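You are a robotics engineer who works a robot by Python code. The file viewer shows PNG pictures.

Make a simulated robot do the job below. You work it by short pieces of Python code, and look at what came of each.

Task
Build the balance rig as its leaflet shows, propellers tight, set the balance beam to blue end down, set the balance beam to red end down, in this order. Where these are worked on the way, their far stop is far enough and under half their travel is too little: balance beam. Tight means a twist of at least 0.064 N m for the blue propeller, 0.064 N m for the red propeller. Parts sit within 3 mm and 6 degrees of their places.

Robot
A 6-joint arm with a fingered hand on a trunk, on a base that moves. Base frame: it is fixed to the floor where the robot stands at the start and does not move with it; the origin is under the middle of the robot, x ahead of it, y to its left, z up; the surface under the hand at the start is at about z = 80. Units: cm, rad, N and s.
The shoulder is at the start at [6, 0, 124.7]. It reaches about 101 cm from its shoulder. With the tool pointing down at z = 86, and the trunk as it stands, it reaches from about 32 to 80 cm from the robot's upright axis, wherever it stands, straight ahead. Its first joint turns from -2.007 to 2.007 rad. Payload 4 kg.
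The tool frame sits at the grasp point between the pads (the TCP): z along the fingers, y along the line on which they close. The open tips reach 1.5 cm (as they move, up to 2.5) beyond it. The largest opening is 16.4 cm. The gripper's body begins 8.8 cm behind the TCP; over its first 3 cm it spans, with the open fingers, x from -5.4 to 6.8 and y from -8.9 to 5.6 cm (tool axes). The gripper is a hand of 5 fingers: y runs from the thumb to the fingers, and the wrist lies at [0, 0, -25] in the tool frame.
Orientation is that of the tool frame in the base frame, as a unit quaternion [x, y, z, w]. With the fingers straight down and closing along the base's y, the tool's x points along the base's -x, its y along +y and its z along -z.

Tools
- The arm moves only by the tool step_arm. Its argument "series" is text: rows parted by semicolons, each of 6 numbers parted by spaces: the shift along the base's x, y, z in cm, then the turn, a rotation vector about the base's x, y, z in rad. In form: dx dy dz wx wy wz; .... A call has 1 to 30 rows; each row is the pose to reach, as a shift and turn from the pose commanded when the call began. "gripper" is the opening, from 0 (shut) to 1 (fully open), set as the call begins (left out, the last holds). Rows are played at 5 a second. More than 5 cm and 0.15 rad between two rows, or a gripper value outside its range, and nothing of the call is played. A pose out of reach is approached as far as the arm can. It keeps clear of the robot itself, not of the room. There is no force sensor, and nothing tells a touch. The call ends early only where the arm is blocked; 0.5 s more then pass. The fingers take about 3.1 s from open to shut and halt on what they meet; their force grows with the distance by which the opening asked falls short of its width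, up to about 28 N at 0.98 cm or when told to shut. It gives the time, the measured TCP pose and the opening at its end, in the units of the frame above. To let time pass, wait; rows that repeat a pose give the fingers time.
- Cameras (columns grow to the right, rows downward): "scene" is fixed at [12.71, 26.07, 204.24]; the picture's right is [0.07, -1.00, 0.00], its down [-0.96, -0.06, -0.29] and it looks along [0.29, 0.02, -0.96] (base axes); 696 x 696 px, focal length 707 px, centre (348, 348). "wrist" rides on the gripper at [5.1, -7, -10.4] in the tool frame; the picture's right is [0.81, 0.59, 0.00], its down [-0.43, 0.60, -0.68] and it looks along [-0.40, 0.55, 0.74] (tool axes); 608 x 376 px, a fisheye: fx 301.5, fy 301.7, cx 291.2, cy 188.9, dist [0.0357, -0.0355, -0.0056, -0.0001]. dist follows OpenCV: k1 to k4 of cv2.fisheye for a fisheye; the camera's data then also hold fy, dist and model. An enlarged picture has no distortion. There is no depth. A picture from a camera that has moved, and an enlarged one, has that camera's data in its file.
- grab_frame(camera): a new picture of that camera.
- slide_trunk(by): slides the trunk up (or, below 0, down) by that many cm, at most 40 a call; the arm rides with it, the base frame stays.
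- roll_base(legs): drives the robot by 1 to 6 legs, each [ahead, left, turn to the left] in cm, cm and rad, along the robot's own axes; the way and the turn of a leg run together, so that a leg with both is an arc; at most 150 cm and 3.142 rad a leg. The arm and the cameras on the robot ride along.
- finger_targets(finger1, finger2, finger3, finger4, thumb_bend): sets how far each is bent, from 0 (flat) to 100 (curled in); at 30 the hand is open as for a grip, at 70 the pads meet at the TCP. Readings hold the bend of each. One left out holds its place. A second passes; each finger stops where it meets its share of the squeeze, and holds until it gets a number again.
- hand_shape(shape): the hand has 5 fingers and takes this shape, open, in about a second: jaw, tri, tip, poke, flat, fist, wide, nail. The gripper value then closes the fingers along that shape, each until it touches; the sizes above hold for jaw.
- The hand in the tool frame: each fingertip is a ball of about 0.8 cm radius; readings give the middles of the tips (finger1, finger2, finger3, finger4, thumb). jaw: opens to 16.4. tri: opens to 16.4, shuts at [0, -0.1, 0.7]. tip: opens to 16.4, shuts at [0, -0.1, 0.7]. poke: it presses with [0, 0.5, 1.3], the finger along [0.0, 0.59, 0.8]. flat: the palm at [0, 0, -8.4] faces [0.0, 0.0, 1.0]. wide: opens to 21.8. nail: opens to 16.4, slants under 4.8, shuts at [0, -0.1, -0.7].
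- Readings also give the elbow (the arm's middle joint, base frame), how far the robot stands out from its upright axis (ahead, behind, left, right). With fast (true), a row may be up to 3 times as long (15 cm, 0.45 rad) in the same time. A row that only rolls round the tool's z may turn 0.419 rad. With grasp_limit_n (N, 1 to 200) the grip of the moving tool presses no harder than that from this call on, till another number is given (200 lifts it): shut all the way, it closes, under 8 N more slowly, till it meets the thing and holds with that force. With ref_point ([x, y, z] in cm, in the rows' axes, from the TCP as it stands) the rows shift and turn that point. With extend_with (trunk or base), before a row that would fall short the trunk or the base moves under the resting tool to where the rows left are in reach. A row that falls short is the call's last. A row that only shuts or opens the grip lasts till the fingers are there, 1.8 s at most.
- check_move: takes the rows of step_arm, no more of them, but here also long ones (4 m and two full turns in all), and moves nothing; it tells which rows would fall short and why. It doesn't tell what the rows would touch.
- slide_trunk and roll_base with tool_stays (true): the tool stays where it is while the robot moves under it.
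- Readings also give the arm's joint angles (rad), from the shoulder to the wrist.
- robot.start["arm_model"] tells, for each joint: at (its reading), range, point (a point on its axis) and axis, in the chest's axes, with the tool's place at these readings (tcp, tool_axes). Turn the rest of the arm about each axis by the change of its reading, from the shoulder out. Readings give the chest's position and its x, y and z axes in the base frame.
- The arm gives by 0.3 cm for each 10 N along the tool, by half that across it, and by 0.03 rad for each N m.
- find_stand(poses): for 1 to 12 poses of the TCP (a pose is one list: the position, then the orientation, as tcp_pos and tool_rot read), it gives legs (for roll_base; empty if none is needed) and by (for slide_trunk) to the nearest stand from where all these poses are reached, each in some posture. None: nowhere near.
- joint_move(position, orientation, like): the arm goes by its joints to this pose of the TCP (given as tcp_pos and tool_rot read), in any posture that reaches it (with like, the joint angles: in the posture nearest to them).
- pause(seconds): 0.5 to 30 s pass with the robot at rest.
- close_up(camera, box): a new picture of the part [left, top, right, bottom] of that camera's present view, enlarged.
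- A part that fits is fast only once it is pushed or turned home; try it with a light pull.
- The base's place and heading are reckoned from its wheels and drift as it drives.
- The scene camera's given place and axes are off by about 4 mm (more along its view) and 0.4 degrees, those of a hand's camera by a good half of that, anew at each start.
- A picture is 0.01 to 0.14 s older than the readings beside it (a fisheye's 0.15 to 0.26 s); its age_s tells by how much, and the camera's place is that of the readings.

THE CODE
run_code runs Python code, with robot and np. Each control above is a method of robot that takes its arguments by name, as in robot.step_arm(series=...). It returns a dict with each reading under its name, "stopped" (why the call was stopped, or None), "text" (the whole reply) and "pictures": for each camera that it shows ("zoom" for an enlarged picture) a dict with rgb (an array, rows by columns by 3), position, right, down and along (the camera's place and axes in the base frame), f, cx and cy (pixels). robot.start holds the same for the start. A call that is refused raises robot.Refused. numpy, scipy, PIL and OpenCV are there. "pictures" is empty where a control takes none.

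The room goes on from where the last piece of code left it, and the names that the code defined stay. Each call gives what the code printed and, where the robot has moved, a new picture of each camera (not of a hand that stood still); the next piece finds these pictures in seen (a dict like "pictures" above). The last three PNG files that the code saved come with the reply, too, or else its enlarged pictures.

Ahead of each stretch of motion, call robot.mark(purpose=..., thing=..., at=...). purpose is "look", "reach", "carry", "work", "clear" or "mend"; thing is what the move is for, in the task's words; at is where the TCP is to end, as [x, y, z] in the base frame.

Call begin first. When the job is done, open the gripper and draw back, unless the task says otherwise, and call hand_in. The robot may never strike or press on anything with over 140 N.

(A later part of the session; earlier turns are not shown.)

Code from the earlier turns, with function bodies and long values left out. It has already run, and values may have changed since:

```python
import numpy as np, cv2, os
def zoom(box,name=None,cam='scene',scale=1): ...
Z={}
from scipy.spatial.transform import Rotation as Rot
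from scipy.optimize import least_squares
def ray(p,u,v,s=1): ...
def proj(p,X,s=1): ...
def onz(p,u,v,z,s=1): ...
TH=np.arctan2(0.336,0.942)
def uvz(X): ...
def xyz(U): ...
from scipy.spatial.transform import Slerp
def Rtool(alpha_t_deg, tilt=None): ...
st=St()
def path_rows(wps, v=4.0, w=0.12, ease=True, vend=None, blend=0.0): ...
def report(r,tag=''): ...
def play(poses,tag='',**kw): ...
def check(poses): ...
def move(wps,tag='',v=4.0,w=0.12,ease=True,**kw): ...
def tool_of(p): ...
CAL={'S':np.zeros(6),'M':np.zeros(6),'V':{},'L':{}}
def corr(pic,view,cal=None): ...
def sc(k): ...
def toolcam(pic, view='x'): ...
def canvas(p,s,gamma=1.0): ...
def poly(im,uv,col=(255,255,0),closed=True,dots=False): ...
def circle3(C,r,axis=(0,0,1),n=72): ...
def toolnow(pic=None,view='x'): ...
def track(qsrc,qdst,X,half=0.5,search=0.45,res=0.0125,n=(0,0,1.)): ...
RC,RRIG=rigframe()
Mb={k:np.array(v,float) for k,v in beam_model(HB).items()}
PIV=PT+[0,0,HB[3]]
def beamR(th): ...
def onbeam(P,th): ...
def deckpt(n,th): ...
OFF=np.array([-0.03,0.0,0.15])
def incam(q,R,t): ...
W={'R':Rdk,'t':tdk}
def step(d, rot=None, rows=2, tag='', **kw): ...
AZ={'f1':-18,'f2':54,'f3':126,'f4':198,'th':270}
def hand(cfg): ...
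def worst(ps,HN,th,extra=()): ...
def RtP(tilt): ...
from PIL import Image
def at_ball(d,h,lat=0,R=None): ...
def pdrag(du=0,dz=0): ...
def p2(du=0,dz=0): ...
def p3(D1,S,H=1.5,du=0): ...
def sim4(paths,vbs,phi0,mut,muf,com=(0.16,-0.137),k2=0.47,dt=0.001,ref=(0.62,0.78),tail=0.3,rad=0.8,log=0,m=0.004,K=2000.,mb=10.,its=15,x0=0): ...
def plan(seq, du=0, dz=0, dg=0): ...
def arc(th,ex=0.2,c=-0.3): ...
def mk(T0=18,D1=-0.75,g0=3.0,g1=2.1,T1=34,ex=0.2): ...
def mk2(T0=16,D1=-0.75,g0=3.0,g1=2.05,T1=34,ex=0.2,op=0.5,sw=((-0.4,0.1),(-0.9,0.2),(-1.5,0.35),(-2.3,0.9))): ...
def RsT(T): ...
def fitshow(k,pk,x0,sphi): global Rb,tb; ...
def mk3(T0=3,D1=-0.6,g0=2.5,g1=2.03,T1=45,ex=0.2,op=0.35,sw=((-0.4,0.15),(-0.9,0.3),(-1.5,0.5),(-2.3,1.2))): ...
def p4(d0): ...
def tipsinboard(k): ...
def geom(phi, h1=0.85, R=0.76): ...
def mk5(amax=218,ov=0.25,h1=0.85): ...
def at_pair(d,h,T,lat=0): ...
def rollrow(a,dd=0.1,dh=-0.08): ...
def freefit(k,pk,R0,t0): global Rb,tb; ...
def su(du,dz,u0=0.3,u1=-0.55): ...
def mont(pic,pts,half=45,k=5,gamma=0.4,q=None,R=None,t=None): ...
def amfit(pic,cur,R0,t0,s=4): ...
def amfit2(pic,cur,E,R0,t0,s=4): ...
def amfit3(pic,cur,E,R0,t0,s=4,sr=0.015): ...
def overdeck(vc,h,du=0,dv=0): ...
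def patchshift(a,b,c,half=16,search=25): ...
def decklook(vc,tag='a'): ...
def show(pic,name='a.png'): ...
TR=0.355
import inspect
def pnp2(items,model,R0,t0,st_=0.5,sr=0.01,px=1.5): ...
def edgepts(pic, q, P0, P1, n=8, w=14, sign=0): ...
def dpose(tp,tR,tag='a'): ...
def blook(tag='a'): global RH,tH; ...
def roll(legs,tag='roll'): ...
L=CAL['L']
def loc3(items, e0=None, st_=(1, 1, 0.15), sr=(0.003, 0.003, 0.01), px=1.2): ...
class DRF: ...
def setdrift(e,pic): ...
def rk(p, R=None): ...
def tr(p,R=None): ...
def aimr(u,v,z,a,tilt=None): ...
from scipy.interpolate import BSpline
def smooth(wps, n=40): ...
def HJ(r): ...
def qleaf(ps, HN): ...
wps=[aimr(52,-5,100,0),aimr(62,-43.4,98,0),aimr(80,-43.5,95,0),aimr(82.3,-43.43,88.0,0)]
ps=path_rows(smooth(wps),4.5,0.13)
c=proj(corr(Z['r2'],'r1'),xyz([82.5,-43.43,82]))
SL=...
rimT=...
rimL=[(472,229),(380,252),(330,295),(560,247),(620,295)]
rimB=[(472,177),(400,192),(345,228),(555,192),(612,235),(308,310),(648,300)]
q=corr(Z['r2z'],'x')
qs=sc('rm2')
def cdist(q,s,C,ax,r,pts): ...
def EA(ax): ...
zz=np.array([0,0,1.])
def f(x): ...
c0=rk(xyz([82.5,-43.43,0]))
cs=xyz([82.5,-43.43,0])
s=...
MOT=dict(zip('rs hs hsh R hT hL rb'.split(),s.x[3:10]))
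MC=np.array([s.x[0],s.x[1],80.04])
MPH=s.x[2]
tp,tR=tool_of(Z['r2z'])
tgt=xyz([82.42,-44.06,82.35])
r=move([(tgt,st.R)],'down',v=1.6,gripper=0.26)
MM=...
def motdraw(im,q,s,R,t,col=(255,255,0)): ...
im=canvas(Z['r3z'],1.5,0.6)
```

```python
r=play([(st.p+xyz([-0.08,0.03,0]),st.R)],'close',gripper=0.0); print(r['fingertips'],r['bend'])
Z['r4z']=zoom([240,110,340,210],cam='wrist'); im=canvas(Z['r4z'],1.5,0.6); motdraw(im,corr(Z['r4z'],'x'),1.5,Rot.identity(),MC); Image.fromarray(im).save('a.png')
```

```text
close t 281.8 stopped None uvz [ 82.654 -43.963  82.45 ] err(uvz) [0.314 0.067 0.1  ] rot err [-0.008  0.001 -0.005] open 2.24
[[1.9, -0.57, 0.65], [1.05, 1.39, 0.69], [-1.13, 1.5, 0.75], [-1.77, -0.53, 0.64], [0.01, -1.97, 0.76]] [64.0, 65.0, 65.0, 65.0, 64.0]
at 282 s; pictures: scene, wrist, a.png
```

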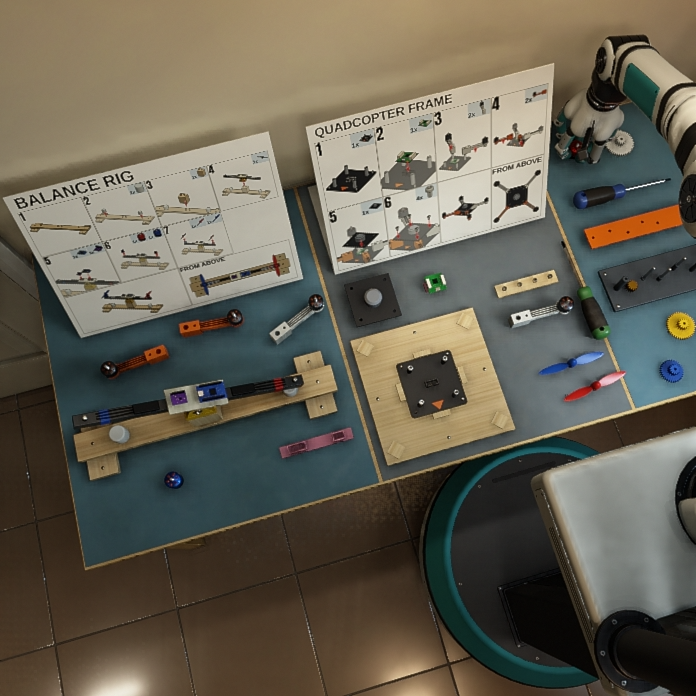

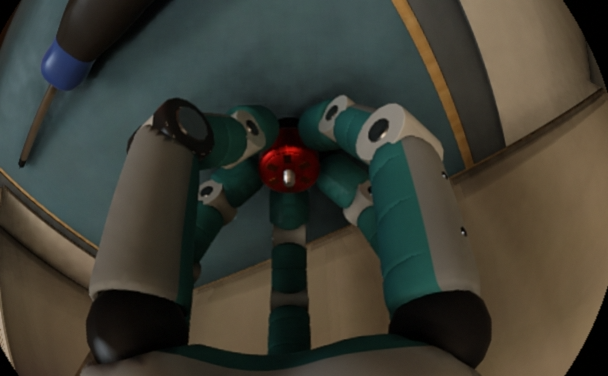

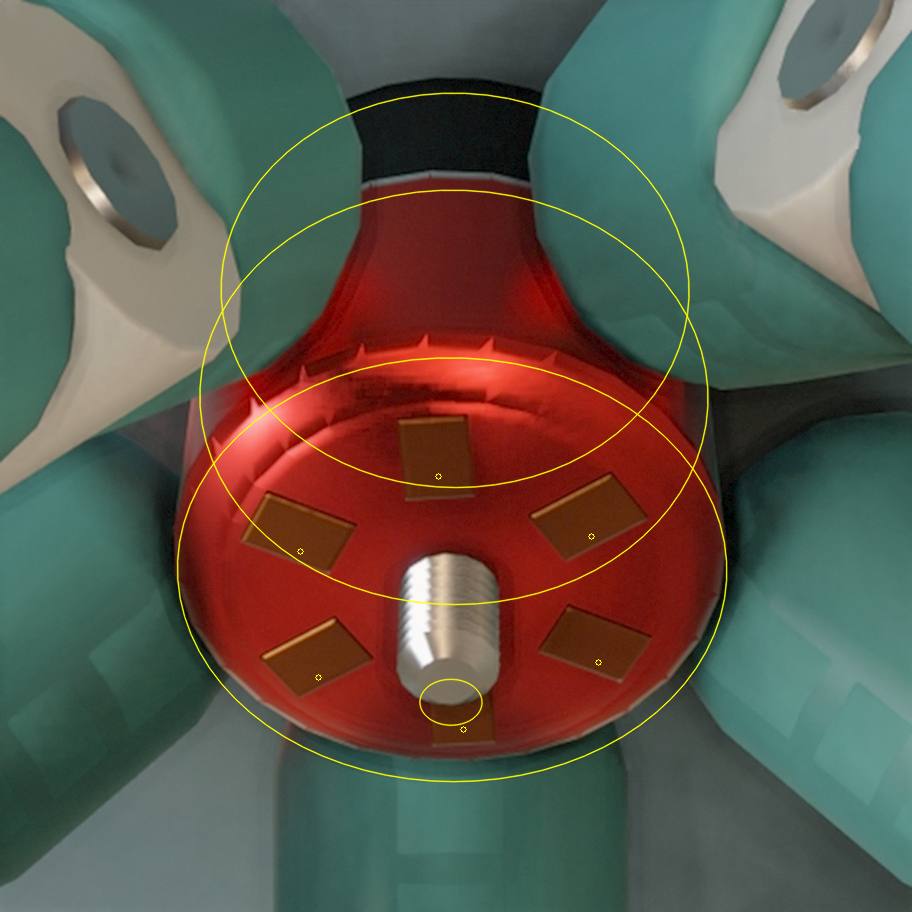

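```python
def slots(pic,q,R,t,red=True):
    g=cv2.GaussianBlur(pic['rgb'].astype(np.float32),(0,0),1.5); out={}
    f=(g[...,1]/(g[...,0]+3)) if red else (g[...,0]+1)/(g[...,2]+g[...,0]+3)
    for k in 'ABCDEF':
        P=MM[k]; er=np.r_[P[:2],0]/np.linalg.norm(P[:2]); et=np.cross([0,0,1.],er)
        tt=np.arange(-0.42,0.4201,0.01); A,B=np.meshgrid(tt,tt); X=P+A[...,None]*er+B[...,None]*et
        uv=proj(q,R.apply(X.reshape(-1,3))+t).reshape(len(tt),len(tt),2).astype(np.float32); I=cv2.remap(f,uv[...,0],uv[...,1],cv2.INTER_LINEAR)
        T=((np.abs(A)<0.22)&(np.abs(B)<0.16)).astype(np.float32)[13:-13,13:-13]; T=cv2.GaussianBlur(T,(0,0),1.0)
        m=cv2.matchTemplate(I,T,cv2.TM_CCOEFF_NORMED); y,x=np.unravel_index(m.argmax(),m.shape)
        if m.max()>0.72 and 0<x<26 and 0<y<26:
            sub=lambda l,c_,r_:0.5*(l-r_)/(l-2*c_+r_)
            dx=x-13+sub(m[y,x-1],m[y,x],m[y,x+1]); dy=y-13+sub(m[y-1,x],m[y,x],m[y+1,x])
            out[k]=proj(q,R.apply(P+0.01*dx*er+0.01*dy*et)+t)
    return out
pic=Z['r4z']; tp,tR=tool_of(pic); q=corr(pic,'x')
C=MC+xyz([-0.08,0.07,0])
for it in range(2):
    d=slots(pic,q,Rot.identity(),C); print(list(d))
    s=least_squares(lambda x:np.concatenate([proj(q,Rot.from_rotvec([0,0,x[3]]).apply(MM[k])+C+x[:3])-u for k,u in d.items()]+[[x[2]/0.1*0.4]]),np.zeros(4)); print(s.x,s.fun.round(1)); C=C+s.x[:3]
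RH=tR.inv()*Rot.from_rotvec([0,0,s.x[3]]); tH=tR.inv().apply(C-tp); print('tH',tH,'axis',RH.apply([0,0,1.]))
im=canvas(pic,1.5,0.6); motdraw(im,toolcam(pic),1.5,RH,tH); Image.fromarray(im).save('a.png')
def overpeg(s,th,h,du=0,dv=0,al=0):
    # motor bottom h over the peg's top; true frame
    Rt=beamR(th)*RRIG.inv()*Rtool(al); ax=Rt.apply(RH.apply([0,0,1.])); n=beamR(th).apply([0,0,1.]); Rt=Rot.from_rotvec(np.cross(ax,n))*Rt
    return onbeam([du,s*16.816+dv,1.854+h],th)-Rt.apply(tH)-xyz(OFF),Rt
hv=rk(*overpeg(-1,TR,3.2)); hv2=rk(*overpeg(-1,TR,7,dv=-2))
wps=[(st.p+xyz([-0.5,0,5]),st.R),aimr(76,-43.4,92,0),aimr(60,-41,96,0),(rk(xyz([52,-5,97])),hv[1]),hv2,hv]
ps=path_rows(smooth(wps),4.0,0.12); print(len(ps),check(ps)); print(qleaf(ps,HJ(2.0))); print(worst([tr(*p) for p in ps[-8:]],HJ(2.0),TR)); print([uvz(p).round(1).tolist() for p,_ in ps])
```

```text
['A', 'B', 'C', 'E', 'F']
[-0.016 -0.026 -0.007  0.001] [-0.2 -1.5  0.7  1.  -1.2 -1.   0.2  1.6  0.6 -0.1 -0. ]
['A', 'B', 'C', 'E', 'F']
[ 0.003 -0.001 -0.003  0.001] [-0.2 -1.6  0.7  1.  -1.3 -1.   0.2  1.6  0.6 -0.  -0. ]
tH [ 0.092 -0.189  2.552] axis [-0.004 -0.001 -1.   ]
24 every row is in reach
fingertips at the last pose, as now bent (base frame): [[40.6, 36.3, 93.6], [42.8, 36.3, 93.4], [43.5, 34.3, 92.6], [41.7, 33.0, 92.5], [39.9, 34.2, 93.0]]
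[(3.0, 2.6), (3.9, 3.6), (3.9, 6.1), (4.1, 9.5), (5.1, 13.2), (6.5, 17.0), (9.9, 20.4), (12.4, 23.0), (14.3, 25.0), (15.6, 26.5), (16.7, 27.6), (17.6, 28.6), (18.3, 29.4), (19.0, 30.2), (19.6, 31.0), (20.1, 31.6), (20.7, 32.3), (21.1, 32.8), (21.4, 33.2), (21.5, 33.4), (21.5, 33.6), (21.2, 33.8), (20.7, 33.9), (20.3, 33.9)]
[(20.7, 'plank', 'f1'), (17.9, 'plank', 'f1'), (15.5, 'plank', 'f1'), (12.9, 'beam', 'f1'), (9.7, 'pegs', 'f1'), (6.9, 'pegs', 'f1'), (5.1, 'pegs', 'f1'), (4.2, 'pegs', 'f1')]
[[82.1, -44.0, 83.9], [81.1, -44.0, 86.9], [78.6, -44.0, 89.8], [75.1, -43.8, 91.6], [71.5, -43.3, 92.9], [67.7, -42.7, 93.9], [64.3, -41.1, 94.8], [61.7, -38.3, 95.4], [59.7, -34.9, 95.8], [58.2, -31.3, 96.1], [57.0, -27.5, 96.3], [56.1, -23.7, 96.4], [55.2, -19.9, 96.5], [54.4, -16.1, 96.6], [53.7, -12.2, 96.7], [53.0, -8.3, 96.8], [52.4, -4.5, 96.8], [51.9, -0.6, 96.8], [51.5, 3.3, 96.7], [51.3, 7.3, 96.5], [51.0, 11.2, 96.1], [50.9, 15.0, 95.2], [50.8, 17.4, 94.2], [50.8, 18.4, 93.4]]
at 282 s; pictures: scene, wrist, a.png
```

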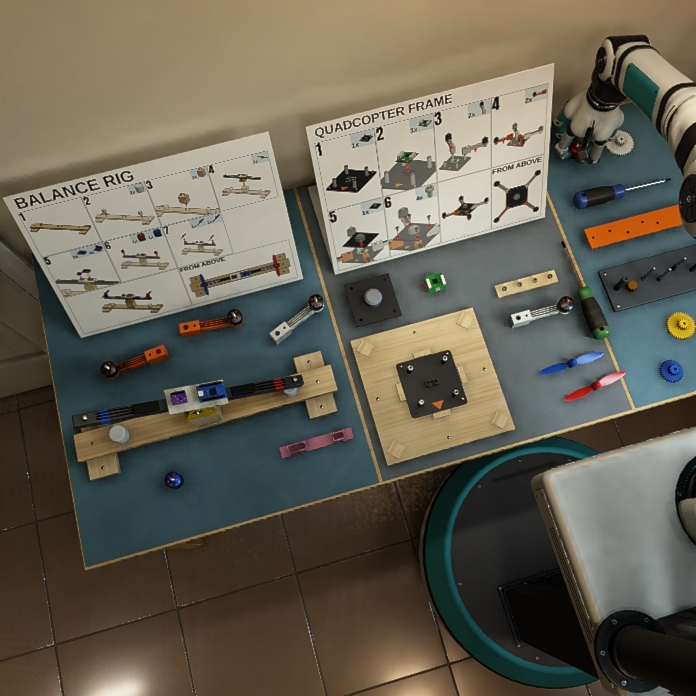

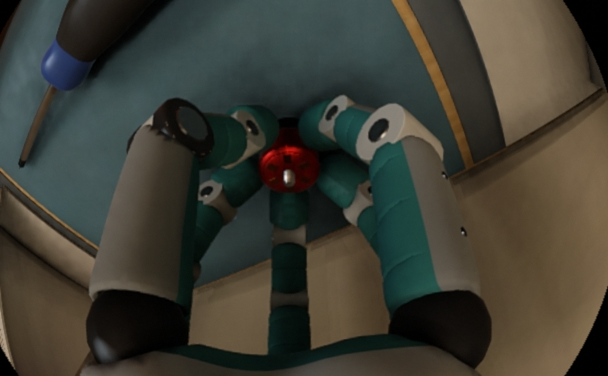

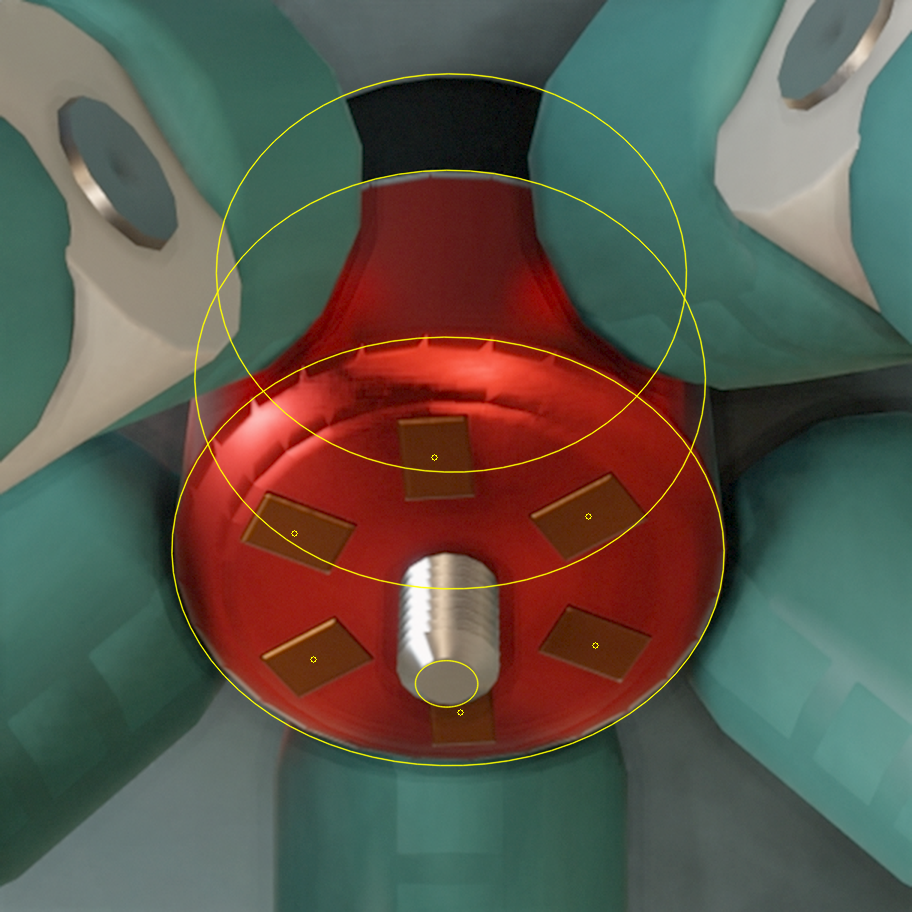

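```python
robot.mark(purpose='carry',thing='red motor',at=[float(x) for x in rk(overpeg(-1,TR,-0.9)[0])])
ps=[(st.p+[0,0,0.5],st.R)]+ps
r=play(ps,'carry')
Z['r5']=robot.grab_frame(camera='wrist')['pictures']['wrist']
Z['r5z']=zoom([240,110,340,210],cam='wrist'); im=canvas(Z['r5z'],1.5,0.6); motdraw(im,toolcam(Z['r5z']),1.5,RH,tH); Image.fromarray(im).save('a.png')
Z['r5p']=zoom([240,30,360,150],cam='wrist'); im=canvas(Z['r5p'],1.5,0.5); q=corr(Z['r5p'],'x')
poly(im,proj(q,circle3(rk(onbeam([0,-16.816,1.854],TR)),0.28,beamR(TR).apply([0,0,1.])),1.5)); Image.fromarray(im).save('b.png')
```

```text
carry t 288.0 stopped None uvz [50.962 18.515 93.83 ] err(uvz) [0.205 0.084 0.413] rot err [-0.008  0.004 -0.   ] open 2.19
at 288 s; pictures: scene, wrist, a.png, b.png
```

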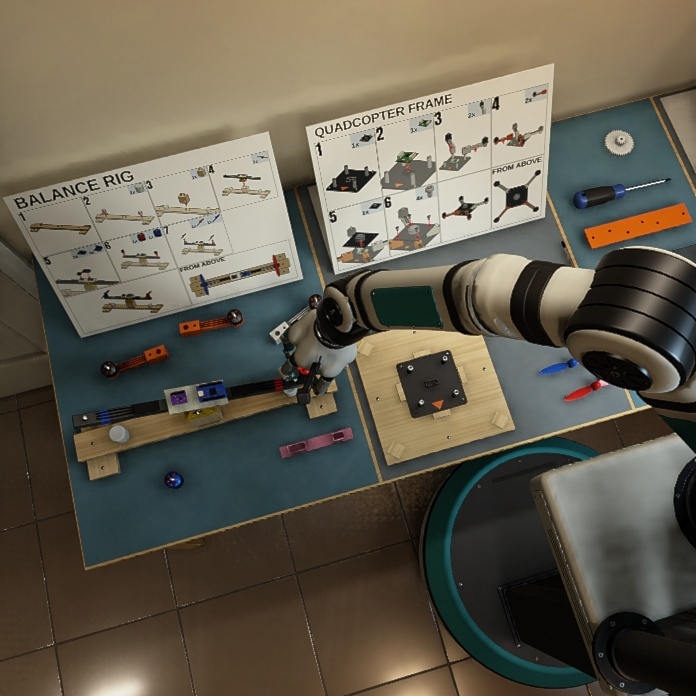

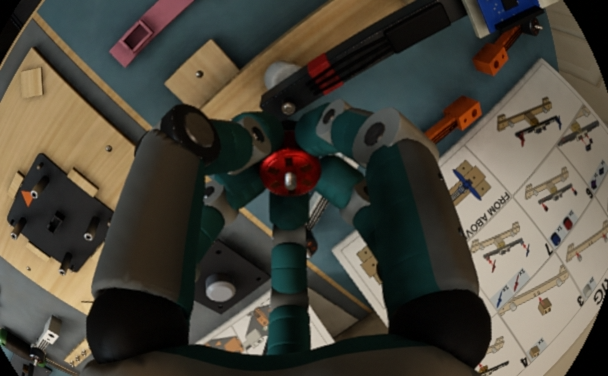

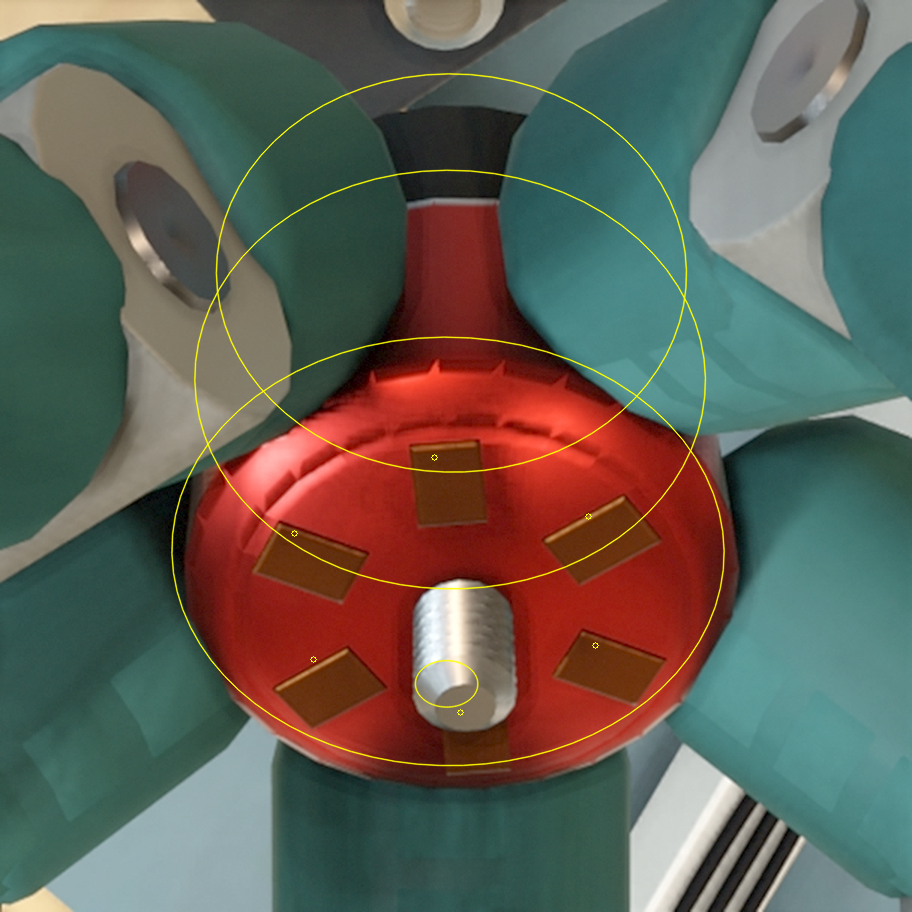

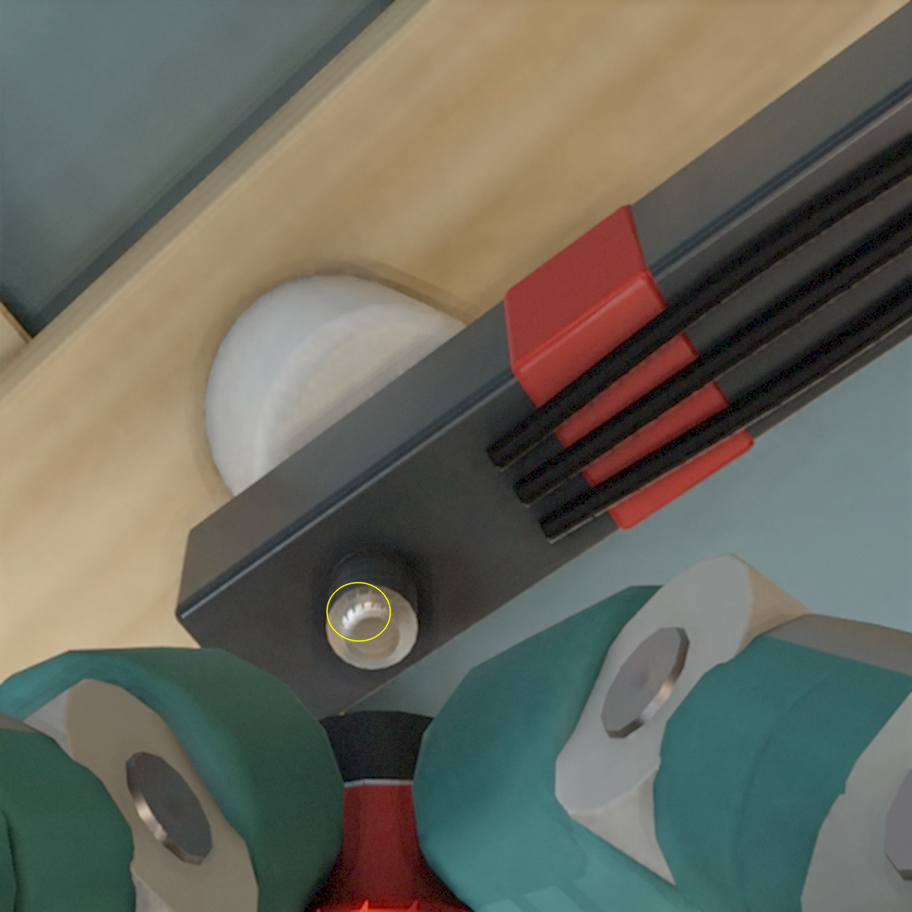

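```python
Z['r5a']=zoom([150,25,260,135],cam='wrist'); Z['r5b']=zoom([0,130,140,280],cam='wrist'); Z['r5c']=zoom([440,0,560,100],cam='wrist')
for k,nm in(('r5a','a'),('r5b','b'),('r5c','c')):
    q=corr(Z[k],'r1'); im=canvas(Z[k],1.5,0.7)
    L2={n:L[n] for n in 'fFLb fFLt fFRt rsF rsM js1 js2 jBR so1 so2 so3 pin1 pin2'.split()}
    for n in('DFR','DBR','DFL'): L2[n]=deckpt(n,TR)
    for n,X in L2.items():
        u=proj(q,X,1.5)
        if np.dot(X-q['position'],q['along'])>0 and 0<u[0]<912 and 0<u[1]<912:
            cv2.circle(im,(int(u[0]),int(u[1])),4,(255,255,0),1); cv2.putText(im,n,(int(u[0])+6,int(u[1])),0,0.5,(255,255,0)); print(k,n,u)
    Image.fromarray(im).save(nm+'.png')
print(st.last['fingertips'])
```

```text
r5a fFLb [524.724 187.731]
r5a fFLt [529.474 182.907]
r5a fFRt [201.571 509.348]
r5a rsF [464.334 459.931]
r5a rsM [721.124 811.54 ]
r5b js1 [292.78  711.647]
r5b js2 [871.945 649.916]
r5b jBR [687.677 868.106]
r5b so1 [196.801 578.991]
r5b so2 [522.428 695.354]
r5b so3 [684.732 544.13 ]
r5b pin1 [172.65  529.437]
r5b pin2 [579.608 680.865]
r5c DFR [153.291 268.072]
r5c DBR [198.992 540.516]
[[1.81, -0.6, 0.65], [1.01, 1.44, 0.55], [-0.95, 1.48, 0.66], [-1.69, -0.59, 0.46], [-0.05, -1.76, 0.61]]
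at 288 s; pictures: a.png, b.png, c.png
```

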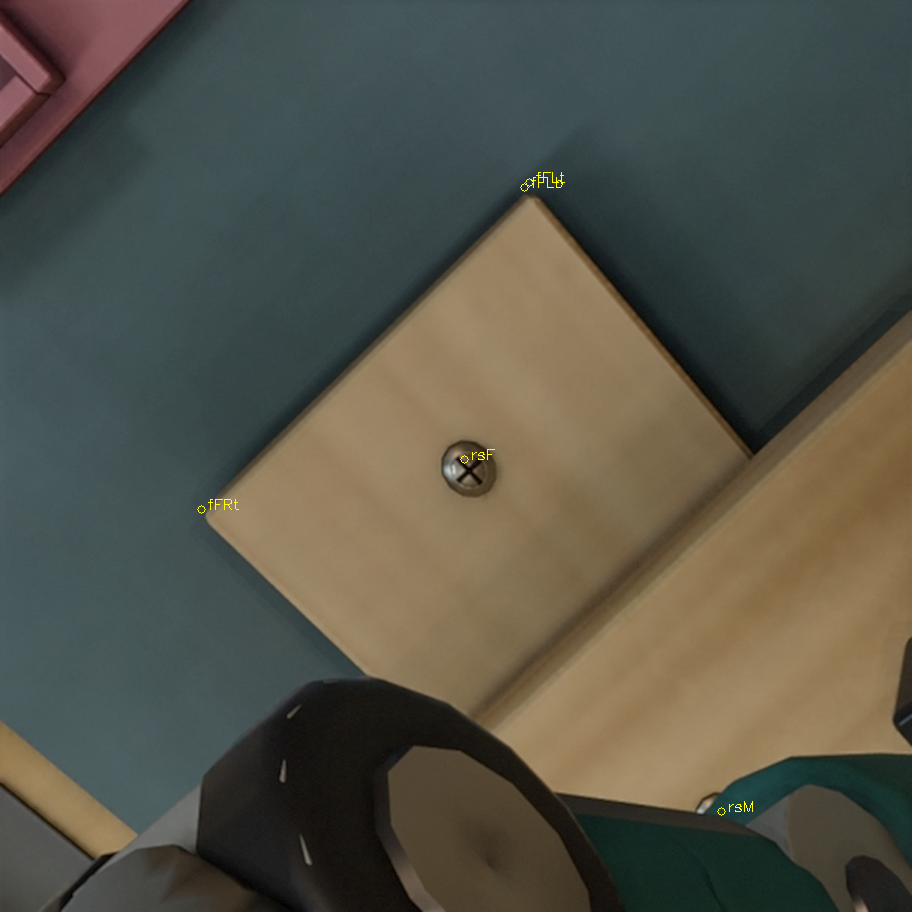

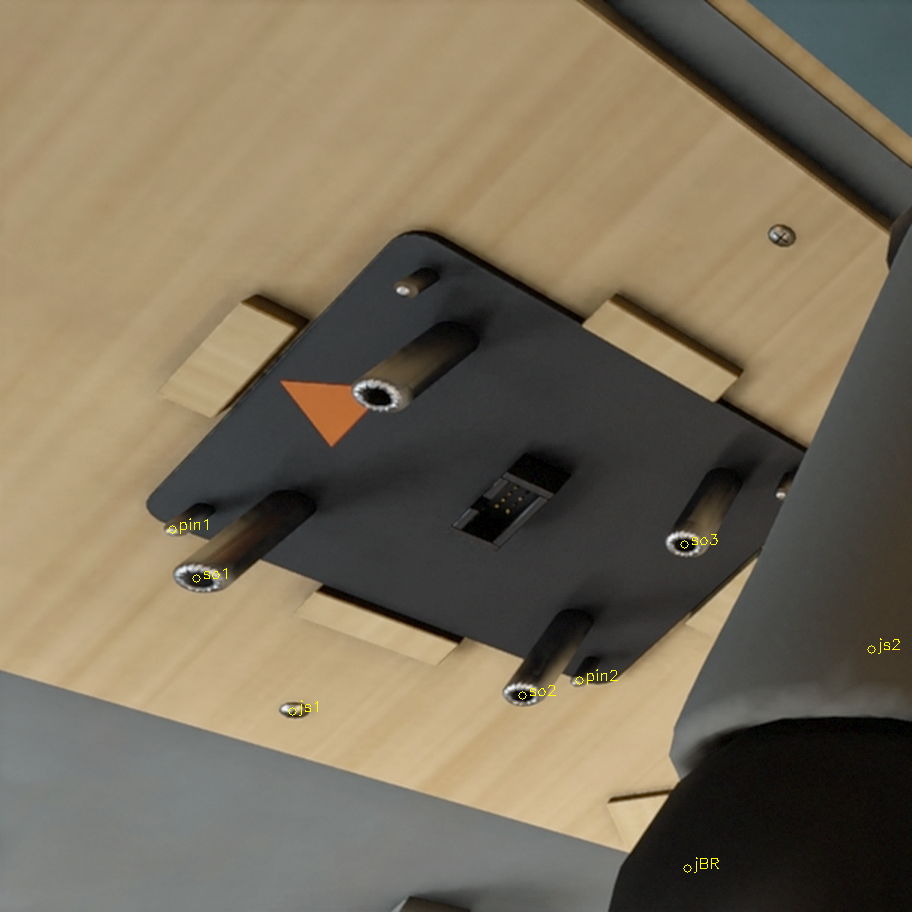

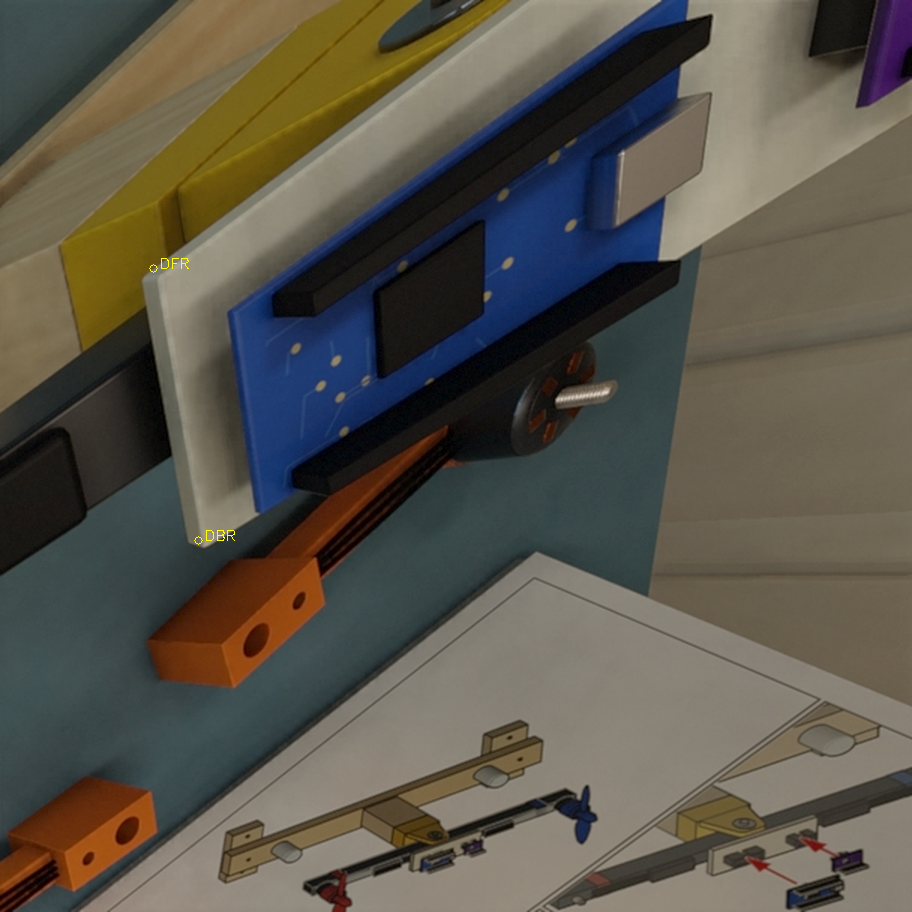

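```python
e=loc3([(Z['r5a'],1.5,[(L['rsF'],(469,470)),(L['fFRt'],(204,517)),(L['fFLt'],(533,195))]),(Z['r5b'],1.5,[(L['js1'],(294,710)),(L['so1'],(199,577)),(L['so2'],(523,693)),(L['so3'],(686,543))]),(Z['r5c'],1.5,[(deckpt('DFR',TR),(157,277)),(deckpt('DBR',TR),(204,548))])])
CAL['V']['r5']=e
qa=corr(Z['r1a'],'r1'); qb=corr(Z['r5p'],'r5')
FP={'peg':((584,477),(373,637)),'eTF':((473,426),(178,612)),'eBF':((483,371),(190,531)),'bBo':((702,316),(504,294)),'bBi':((780,297),(629,206)),'bTo':((728,461),(625,530)),'bTi':((810,446),(754,446))}
BF={}
for k,(a,b) in FP.items():
    s=least_squares(lambda X:np.r_[proj(qa,X,1.5)-a,proj(qb,X,1.5)-b],onbeam([0,-16,1],TR)); BF[k]=s.x; print(k,beamR(TR).inv().apply(s.x-PIV),np.abs(s.fun).max().round(1))
def motfit(pic,R0,t0,extra=(),red=True,sr=0.05,sz=0.15):
    q=toolcam(pic); R,t=R0,t0
    for it in range(3):
        d=slots(pic,q,R,t,red)
        def f(x):
            R_=R0*Rot.from_rotvec(x[3:]); t_=t0+R0.apply(x[:3]+[0,0,1.7])-R_.apply([0,0,1.7]); ax=R_.apply([0,0,1.])
            o=[(proj(q,R_.apply(MM[k])+t_)-u-SB.get(k,0))/0.7 for k,u in d.items()]
            for kind,u,s in extra:
                if kind=='S': o.append((proj(q,R_.apply(MM['S'])+t_,s)-u)/s/1.0)
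                if kind=='L': o.append(cdist(q,s,t_+ax*MOT['hL'],ax,MOT['R'],[u])/s/0.7)
                if kind=='B': o.append(cdist(q,s,t_,ax,MOT['rb'],[u])/s/0.7)
            return np.concatenate(o+[x[:3]/[0.3,0.3,sz],x[3:]/sr])
        r=least_squares(f,np.zeros(6),x_scale=[1,1,1,.3,.3,.3],jac='3-point'); x=r.x
        R=R0*Rot.from_rotvec(x[3:]); t=t0+R0.apply(x[:3]+[0,0,1.7])-R.apply([0,0,1.7])
    print('motor',list(d),'t',t,'axis',R.apply([0,0,1.]),'res',r.fun[:-6].round(1),'sd',np.sqrt(np.diag(np.linalg.inv(r.jac.T@r.jac)))); return R,t
SB={}
print('check on the standing motor'); motfit(Z['r4z'],RH,tH,[('S',(448,683),1.5),('L',(446,176),1.5),('B',(450,77.5),1.5)])
print('now'); R_,t_=motfit(Z['r5z'],RH,tH+[-0.02,0.14,0],[('S',(465,709),1.5),('L',(452,201.5),1.5),('B',(452,105.5),1.5)])
```

```text
loc [-0.064  0.732 -0.143] [-0.007  0.002  0.003] res [-1.2 -1.   1.1  0.5  1.  -2.2  0.8 -0.7  0.3  0.6 -0.5  2.  -1.3  2.4  0.  -0.2 -1.4  1.5] sd [0.015 0.024 0.018 0.001 0.002 0.001]
peg [ -0.018 -16.66    2.235] 0.7
eTF [ -0.883 -18.248   1.383] 3.2
eBF [ -0.891 -18.301  -0.325] 2.6
bBo [ -1.021 -14.554  -0.147] 0.9
bBi [ -0.96  -13.295  -0.285] 0.8
bTo [  0.833 -14.57    1.293] 2.0
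bTi [  0.683 -13.241   1.624] 0.6
check on the standing motor
motor ['A', 'B', 'C', 'E', 'F'] t [ 0.06  -0.127  2.616] axis [-0.004 -0.007 -1.   ] res [-0.3 -1.7  0.2  2.2 -2.3 -1.1  1.4  2.4  2.1  0.4 -1.5 -0.2 -2.5  0.7] sd [0.015 0.009 0.023 0.006 0.004 0.004]
now
motor ['A', 'B', 'C', 'E', 'F'] t [-0.014 -0.056  2.467] axis [ 0.032 -0.005 -0.999] res [-0.6  0.4 -0.1  1.2 -1.1 -0.8  0.5  2.   1.8 -1.  -0.7 -0.5 -2.   0.7] sd [0.016 0.009 0.023 0.006 0.004 0.004]
at 288 s; pictures: none, as the robot has not moved
```

```python
RH,tH=R_,t_
qB=incam(qb,beamR(TR),PIV)
for k,(a,b) in FP.items():
    out=[]
    for z in((1.754,1.854,1.954) if k=='peg' else (0.8,0.9) if 'T' in k else (-0.8,-0.9)): out.append(onz(qB,b[0]/1.5,b[1]/1.5,z).round(2).tolist())
    print(k,out)
print({k:np.round(v,2).tolist() for k,v in Mb.items()})
qA=incam(qa,beamR(TR),PIV)
for k,(a,b) in FP.items():
    out=[]
    for z in((1.754,1.854,1.954) if k=='peg' else (0.8,0.9) if 'T' in k else (-0.8,-0.9)): out.append(onz(qA,a[0]/1.5,a[1]/1.5,z).round(2).tolist())
    print(k,out)
print(qA['position'],qB['position'])
```

```text
peg [[0.18, -16.82, 1.75], [0.14, -16.78, 1.85], [0.1, -16.75, 1.95]]
eTF [[-0.69, -18.46, 0.8], [-0.73, -18.42, 0.9]]
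eBF [[-0.75, -18.46, -0.8], [-0.72, -18.5, -0.9]]
bBo [[-0.82, -14.66, -0.8], [-0.79, -14.68, -0.9]]
bBi [[-0.8, -13.34, -0.8], [-0.77, -13.35, -0.9]]
bTo [[1.05, -14.65, 0.8], [1.01, -14.63, 0.9]]
bTi [[1.05, -13.33, 0.8], [1.0, -13.32, 0.9]]
{'KBRb': [1.99, -2.48, 0.02], 'KBRt': [1.99, -2.48, 2.04], 'KFLb': [-1.99, 2.48, 0.02], 'DBR': [1.98, -4.7, 6.23], 'DFR': [-1.98, -4.7, 6.23], 'DFL': [-1.98, 4.7, 6.23], 'DBL': [1.98, 4.7, 6.23], 'ax': [-2.37, 0.0, 4.05], 'bp': [0.0, 16.82, 5.9], 'rp': [0.0, -16.82, 5.9]}
peg [[0.29, -16.8, 1.75], [0.23, -16.77, 1.85], [0.17, -16.75, 1.95]]
eTF [[-0.51, -18.5, 0.8], [-0.57, -18.47, 0.9]]
eBF [[-0.61, -18.5, -0.8], [-0.56, -18.53, -0.9]]
bBo [[-0.68, -14.67, -0.8], [-0.63, -14.68, -0.9]]
bBi [[-0.69, -13.36, -0.8], [-0.64, -13.37, -0.9]]
bTo [[1.16, -14.68, 0.8], [1.09, -14.67, 0.9]]
bTi [[1.21, -13.34, 0.8], [1.14, -13.33, 0.9]]
[-13.607 -10.812  24.475] [ -6.495 -11.419  17.969]
at 288 s; pictures: none, as the robot has not moved
```

```python
class Scn:
    def __init__(s,items,view):
        # items: (picture, scale, [(pixel, height or point, normal)]) -> fixed points in the world
        s.items=[]; s.e=CAL['V'][view].copy()
        for pic,sc_,pk in items:
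            q=corr(pic,view); pts=[]
            for u,X0,n in pk:
                d=ray(q,u[0]/sc_,u[1]/sc_); d=d[1] if isinstance(d,tuple) else d; n=np.array(n,float); P=np.array(q['position'])
                pts.append((P+d*((X0-P)@n)/(d@n),n))
            s.items.append((q,pts))
    def look(s,half=0.45,search=0.5,minsc=0.8):
        obs=[]; w=robot.grab_frame(camera='wrist')['pictures']['wrist']; CAL['V']['now']=s.e; wq=corr(w,'now'); s.pics=[]
        for q,pts in s.items:
            uv=np.atleast_2d(proj(wq,np.array([p for p,n in pts]))); c=(uv.min(0)+uv.max(0))/2; h=int(max(45,(uv.max(0)-uv.min(0)).max()/2+22)); h=min(h,110)
            c=np.clip(c,h,[608-h,376-h]); new=zoom([int(c[0]-h),int(c[1]-h),int(c[0]+h),int(c[1]+h)],cam='wrist'); qd=corr(new,'now'); pk=[]; s.pics.append(new)
            for X,n in pts:
                u0=proj(qd,X)
                if not(20<u0[0]<588 and 20<u0[1]<588): continue
                u,sc_=track(q,qd,X,half,search,0.0125,n); print('%.2f'%sc_,end=' ')
                if sc_>minsc: pk.append((X,u))
            if pk: obs.append((new,1,pk))
        e=loc3(obs,sr=(0.01,0.01,0.01),st_=(1,1,0.3),px=0.7); s.e=e; CAL['V']['now']=e; s.w=w
        return toolnow(w,'now')
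nB=beamR(TR).apply([0,0,1.]); up=(0,0,1.)
SCN=Scn([(Z['r5a'],1.5,[((469,470),L['rsF'],up),((204,517),L['fFRt'],up),((533,195),L['fFLt'],up)]),
         (Z['r5b'],1.5,[((294,710),L['js1'],up),((199,577),L['so1'],up),((686,543),L['so3'],up),((378,396),L['so1'],up),((781,236),L['js1'],up)]),
         (Z['r5c'],1.5,[((157,277),deckpt('DFR',TR),nB),((204,548),deckpt('DBR',TR),nB),((325,372),deckpt([0,0,1.05],TR),nB)])],'r5')
PEG=onbeam(onz(qB,373/1.5,637/1.5,2.0),TR); W['R']=beamR(TR)
def autoex(pic,R,t):
    # white line under the bell and the shaft's top by template
    return []
def mlook(tag='a',red=True):
    global RH,tH
    tp,tR=SCN.look(); pic=zoom([240,110,340,210],cam='wrist'); q=toolcam(pic)
    ex=[]; g=cv2.GaussianBlur(pic['rgb'].astype(np.float32),(0,0),1.0)
    toc=q['position']-tH; ax=RH.apply([0,0,1.]); er=toc-ax*(toc@ax); er/=np.linalg.norm(er)
    u=proj(q,tH+ax*MOT['hL']+er*MOT['R']); x=int(u[0]); ys=np.arange(int(u[1])-22,int(u[1])+23); pr=g[ys,x-6:x+7,1].mean(1); i=pr.argmax()
    if 0<i<len(ys)-1 and pr[i]>1.5*np.median(pr): ex.append(('L',(x,ys[i]+0.5*(pr[i-1]-pr[i+1])/(pr[i-1]-2*pr[i]+pr[i+1])),1))
    RH,tH=motfit(pic,RH,tH,ex,red,sr=0.02,sz=0.1)
    o=W['R'].inv().apply(tp+tR.apply(tH)-PEG); a=W['R'].inv().apply((tR*RH).apply([0,0,1.]))
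    print('MOTOR off',o,'axis',a,'tool-cmd',W['R'].inv().apply(tp-tr(st.p)))
    im=canvas(pic,1.0,0.6); motdraw(im,q,1,RH,tH); p2=zoom([225,30,385,190],cam='wrist'); Image.fromarray(np.hstack([im,canvas(p2,1,0.6)])).save(tag+'.png'); return o,a
o,a=mlook()
```

```text
0.99 1.00 1.00 0.99 0.99 0.99 0.99 0.99 0.98 1.00 0.98 loc [-0.059  0.734 -0.145] [-0.008  0.003  0.003] res [ 0.4  0.5 -0.2 -0.3 -0.2 -0.2 -0.1  0.1 -0.   0.1  0.   0.   0.2 -0.1  0.2  0.1 -0.1  0.1  0.1  0.1  0.  -0.1] sd [0.008 0.014 0.008 0.001 0.001 0.   ]
motor ['A', 'B', 'C', 'E', 'F'] t [-0.011 -0.05   2.46 ] axis [ 0.032 -0.01  -0.999] res [-0.8 -0.1 -0.2  0.9 -0.9 -0.5  0.4  2.   1.7 -1.5 -0.8] sd [0.017 0.009 0.024 0.007 0.005 0.004]
MOTOR off [ 0.322 -0.111  3.094] axis [-0.     0.049  0.999] tool-cmd [0.254 0.159 0.088]
at 288 s; pictures: a.png
```

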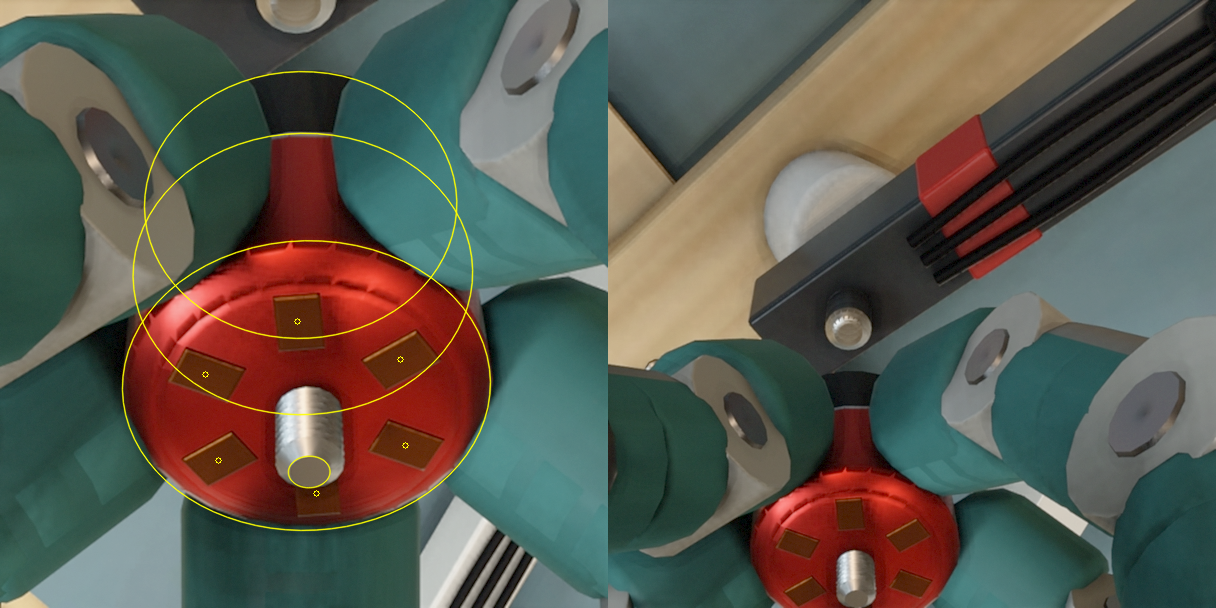

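```python
step([-0.32,0.11,-2.7],rot=[0.04,0,0],rows=5,tag='lower')
o,a=mlook()
```

```text
lower t 289.4 stopped None uvz [50.725 19.576 91.13 ] err(uvz) [0.29  0.196 0.242] rot err [-0.004  0.005  0.001] open 2.19
0.88 1.00 0.99 0.99 0.98 0.98 0.98 0.98 0.94 0.95 0.98 loc [-0.093  0.6   -0.052] [-0.008 -0.     0.003] res [ 0.   0.6 -0.  -0.4 -0.2  0.  -0.2  0.   0.  -0.1  0.1  0.   0.1 -0.1  0.1  0.1  1.9 -0.3  0.  -0.1 -0.9  0.2] sd [0.007 0.011 0.009 0.001 0.001 0.   ]
motor ['A', 'B', 'C', 'E', 'F'] t [-0.013 -0.043  2.456] axis [ 0.034 -0.009 -0.999] res [-0.8 -0.1 -0.2  0.7 -0.9 -0.2  0.5  1.6  1.4 -1.2 -0.7] sd [0.017 0.009 0.024 0.007 0.005 0.004]
MOTOR off [0.035 0.029 0.363] axis [-0.001  0.008  1.   ] tool-cmd [0.276 0.184 0.055]
at 289 s; pictures: scene, wrist, a.png
```

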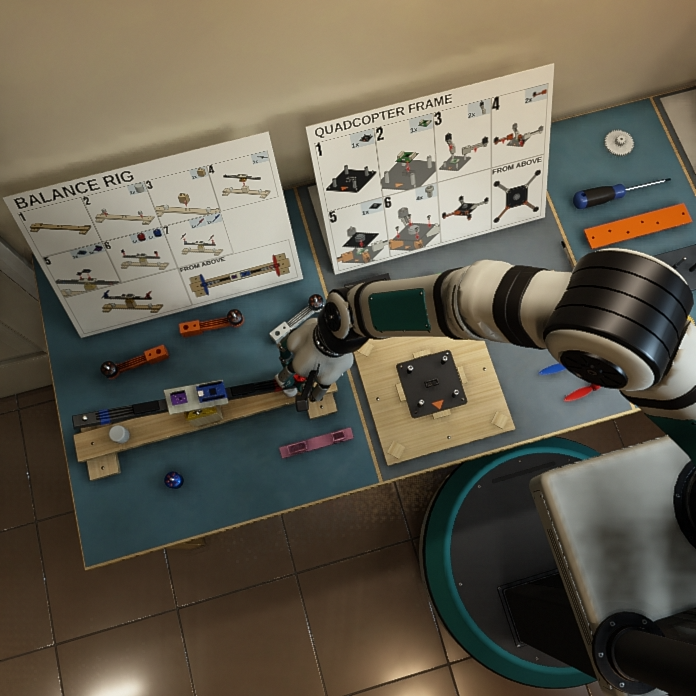

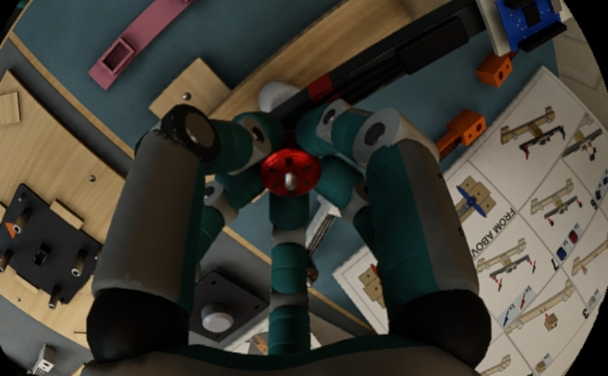

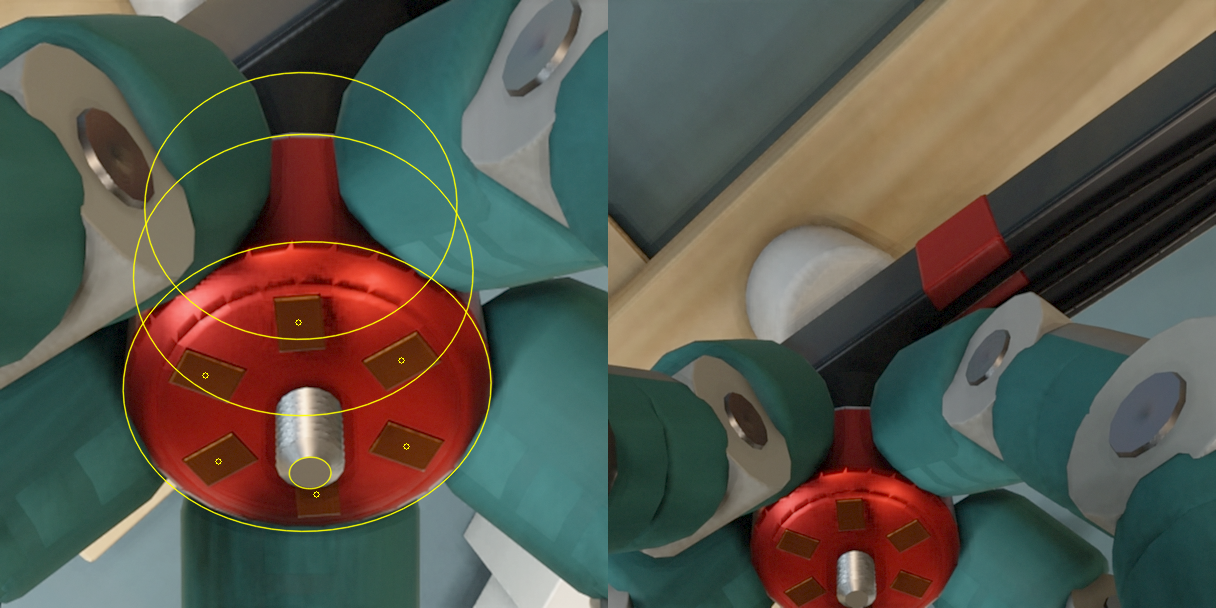

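```python
step([-0.035,-0.03,-0.9],rot=[0.005,0,0],rows=4,tag='on')
o,a=mlook()
```

```text
on t 290.6 stopped None uvz [50.543 19.779 90.29 ] err(uvz) [0.143 0.125 0.261] rot err [-0.008  0.004 -0.002] open 2.19
0.51 1.00 0.99 0.97 0.97 0.97 0.96 0.97 0.93 0.85 0.97 loc [ 0.041  0.645 -0.24 ] [-0.007  0.001  0.001] res [ 0.1 -0.2 -0.1  0.2  0.1  0.  -0.  -0.1  0.1  0.2 -0.1 -0.1  0.   0.2  2.3  0.  -0.3  0.1 -0.5 -0.2] sd [0.008 0.011 0.012 0.001 0.001 0.   ]
motor ['A', 'B', 'C', 'E', 'F'] t [-0.014 -0.045  2.45 ] axis [ 0.034 -0.011 -0.999] res [-0.7  0.1 -0.2  0.5 -0.9 -0.1  0.5  1.5  1.4 -1.2 -0.7] sd [0.017 0.009 0.024 0.007 0.005 0.004]
MOTOR off [ 0.026 -0.017 -0.588] axis [-0.002  0.006  1.   ] tool-cmd [ 0.305  0.174 -0.002]
at 291 s; pictures: scene, wrist, a.png
```

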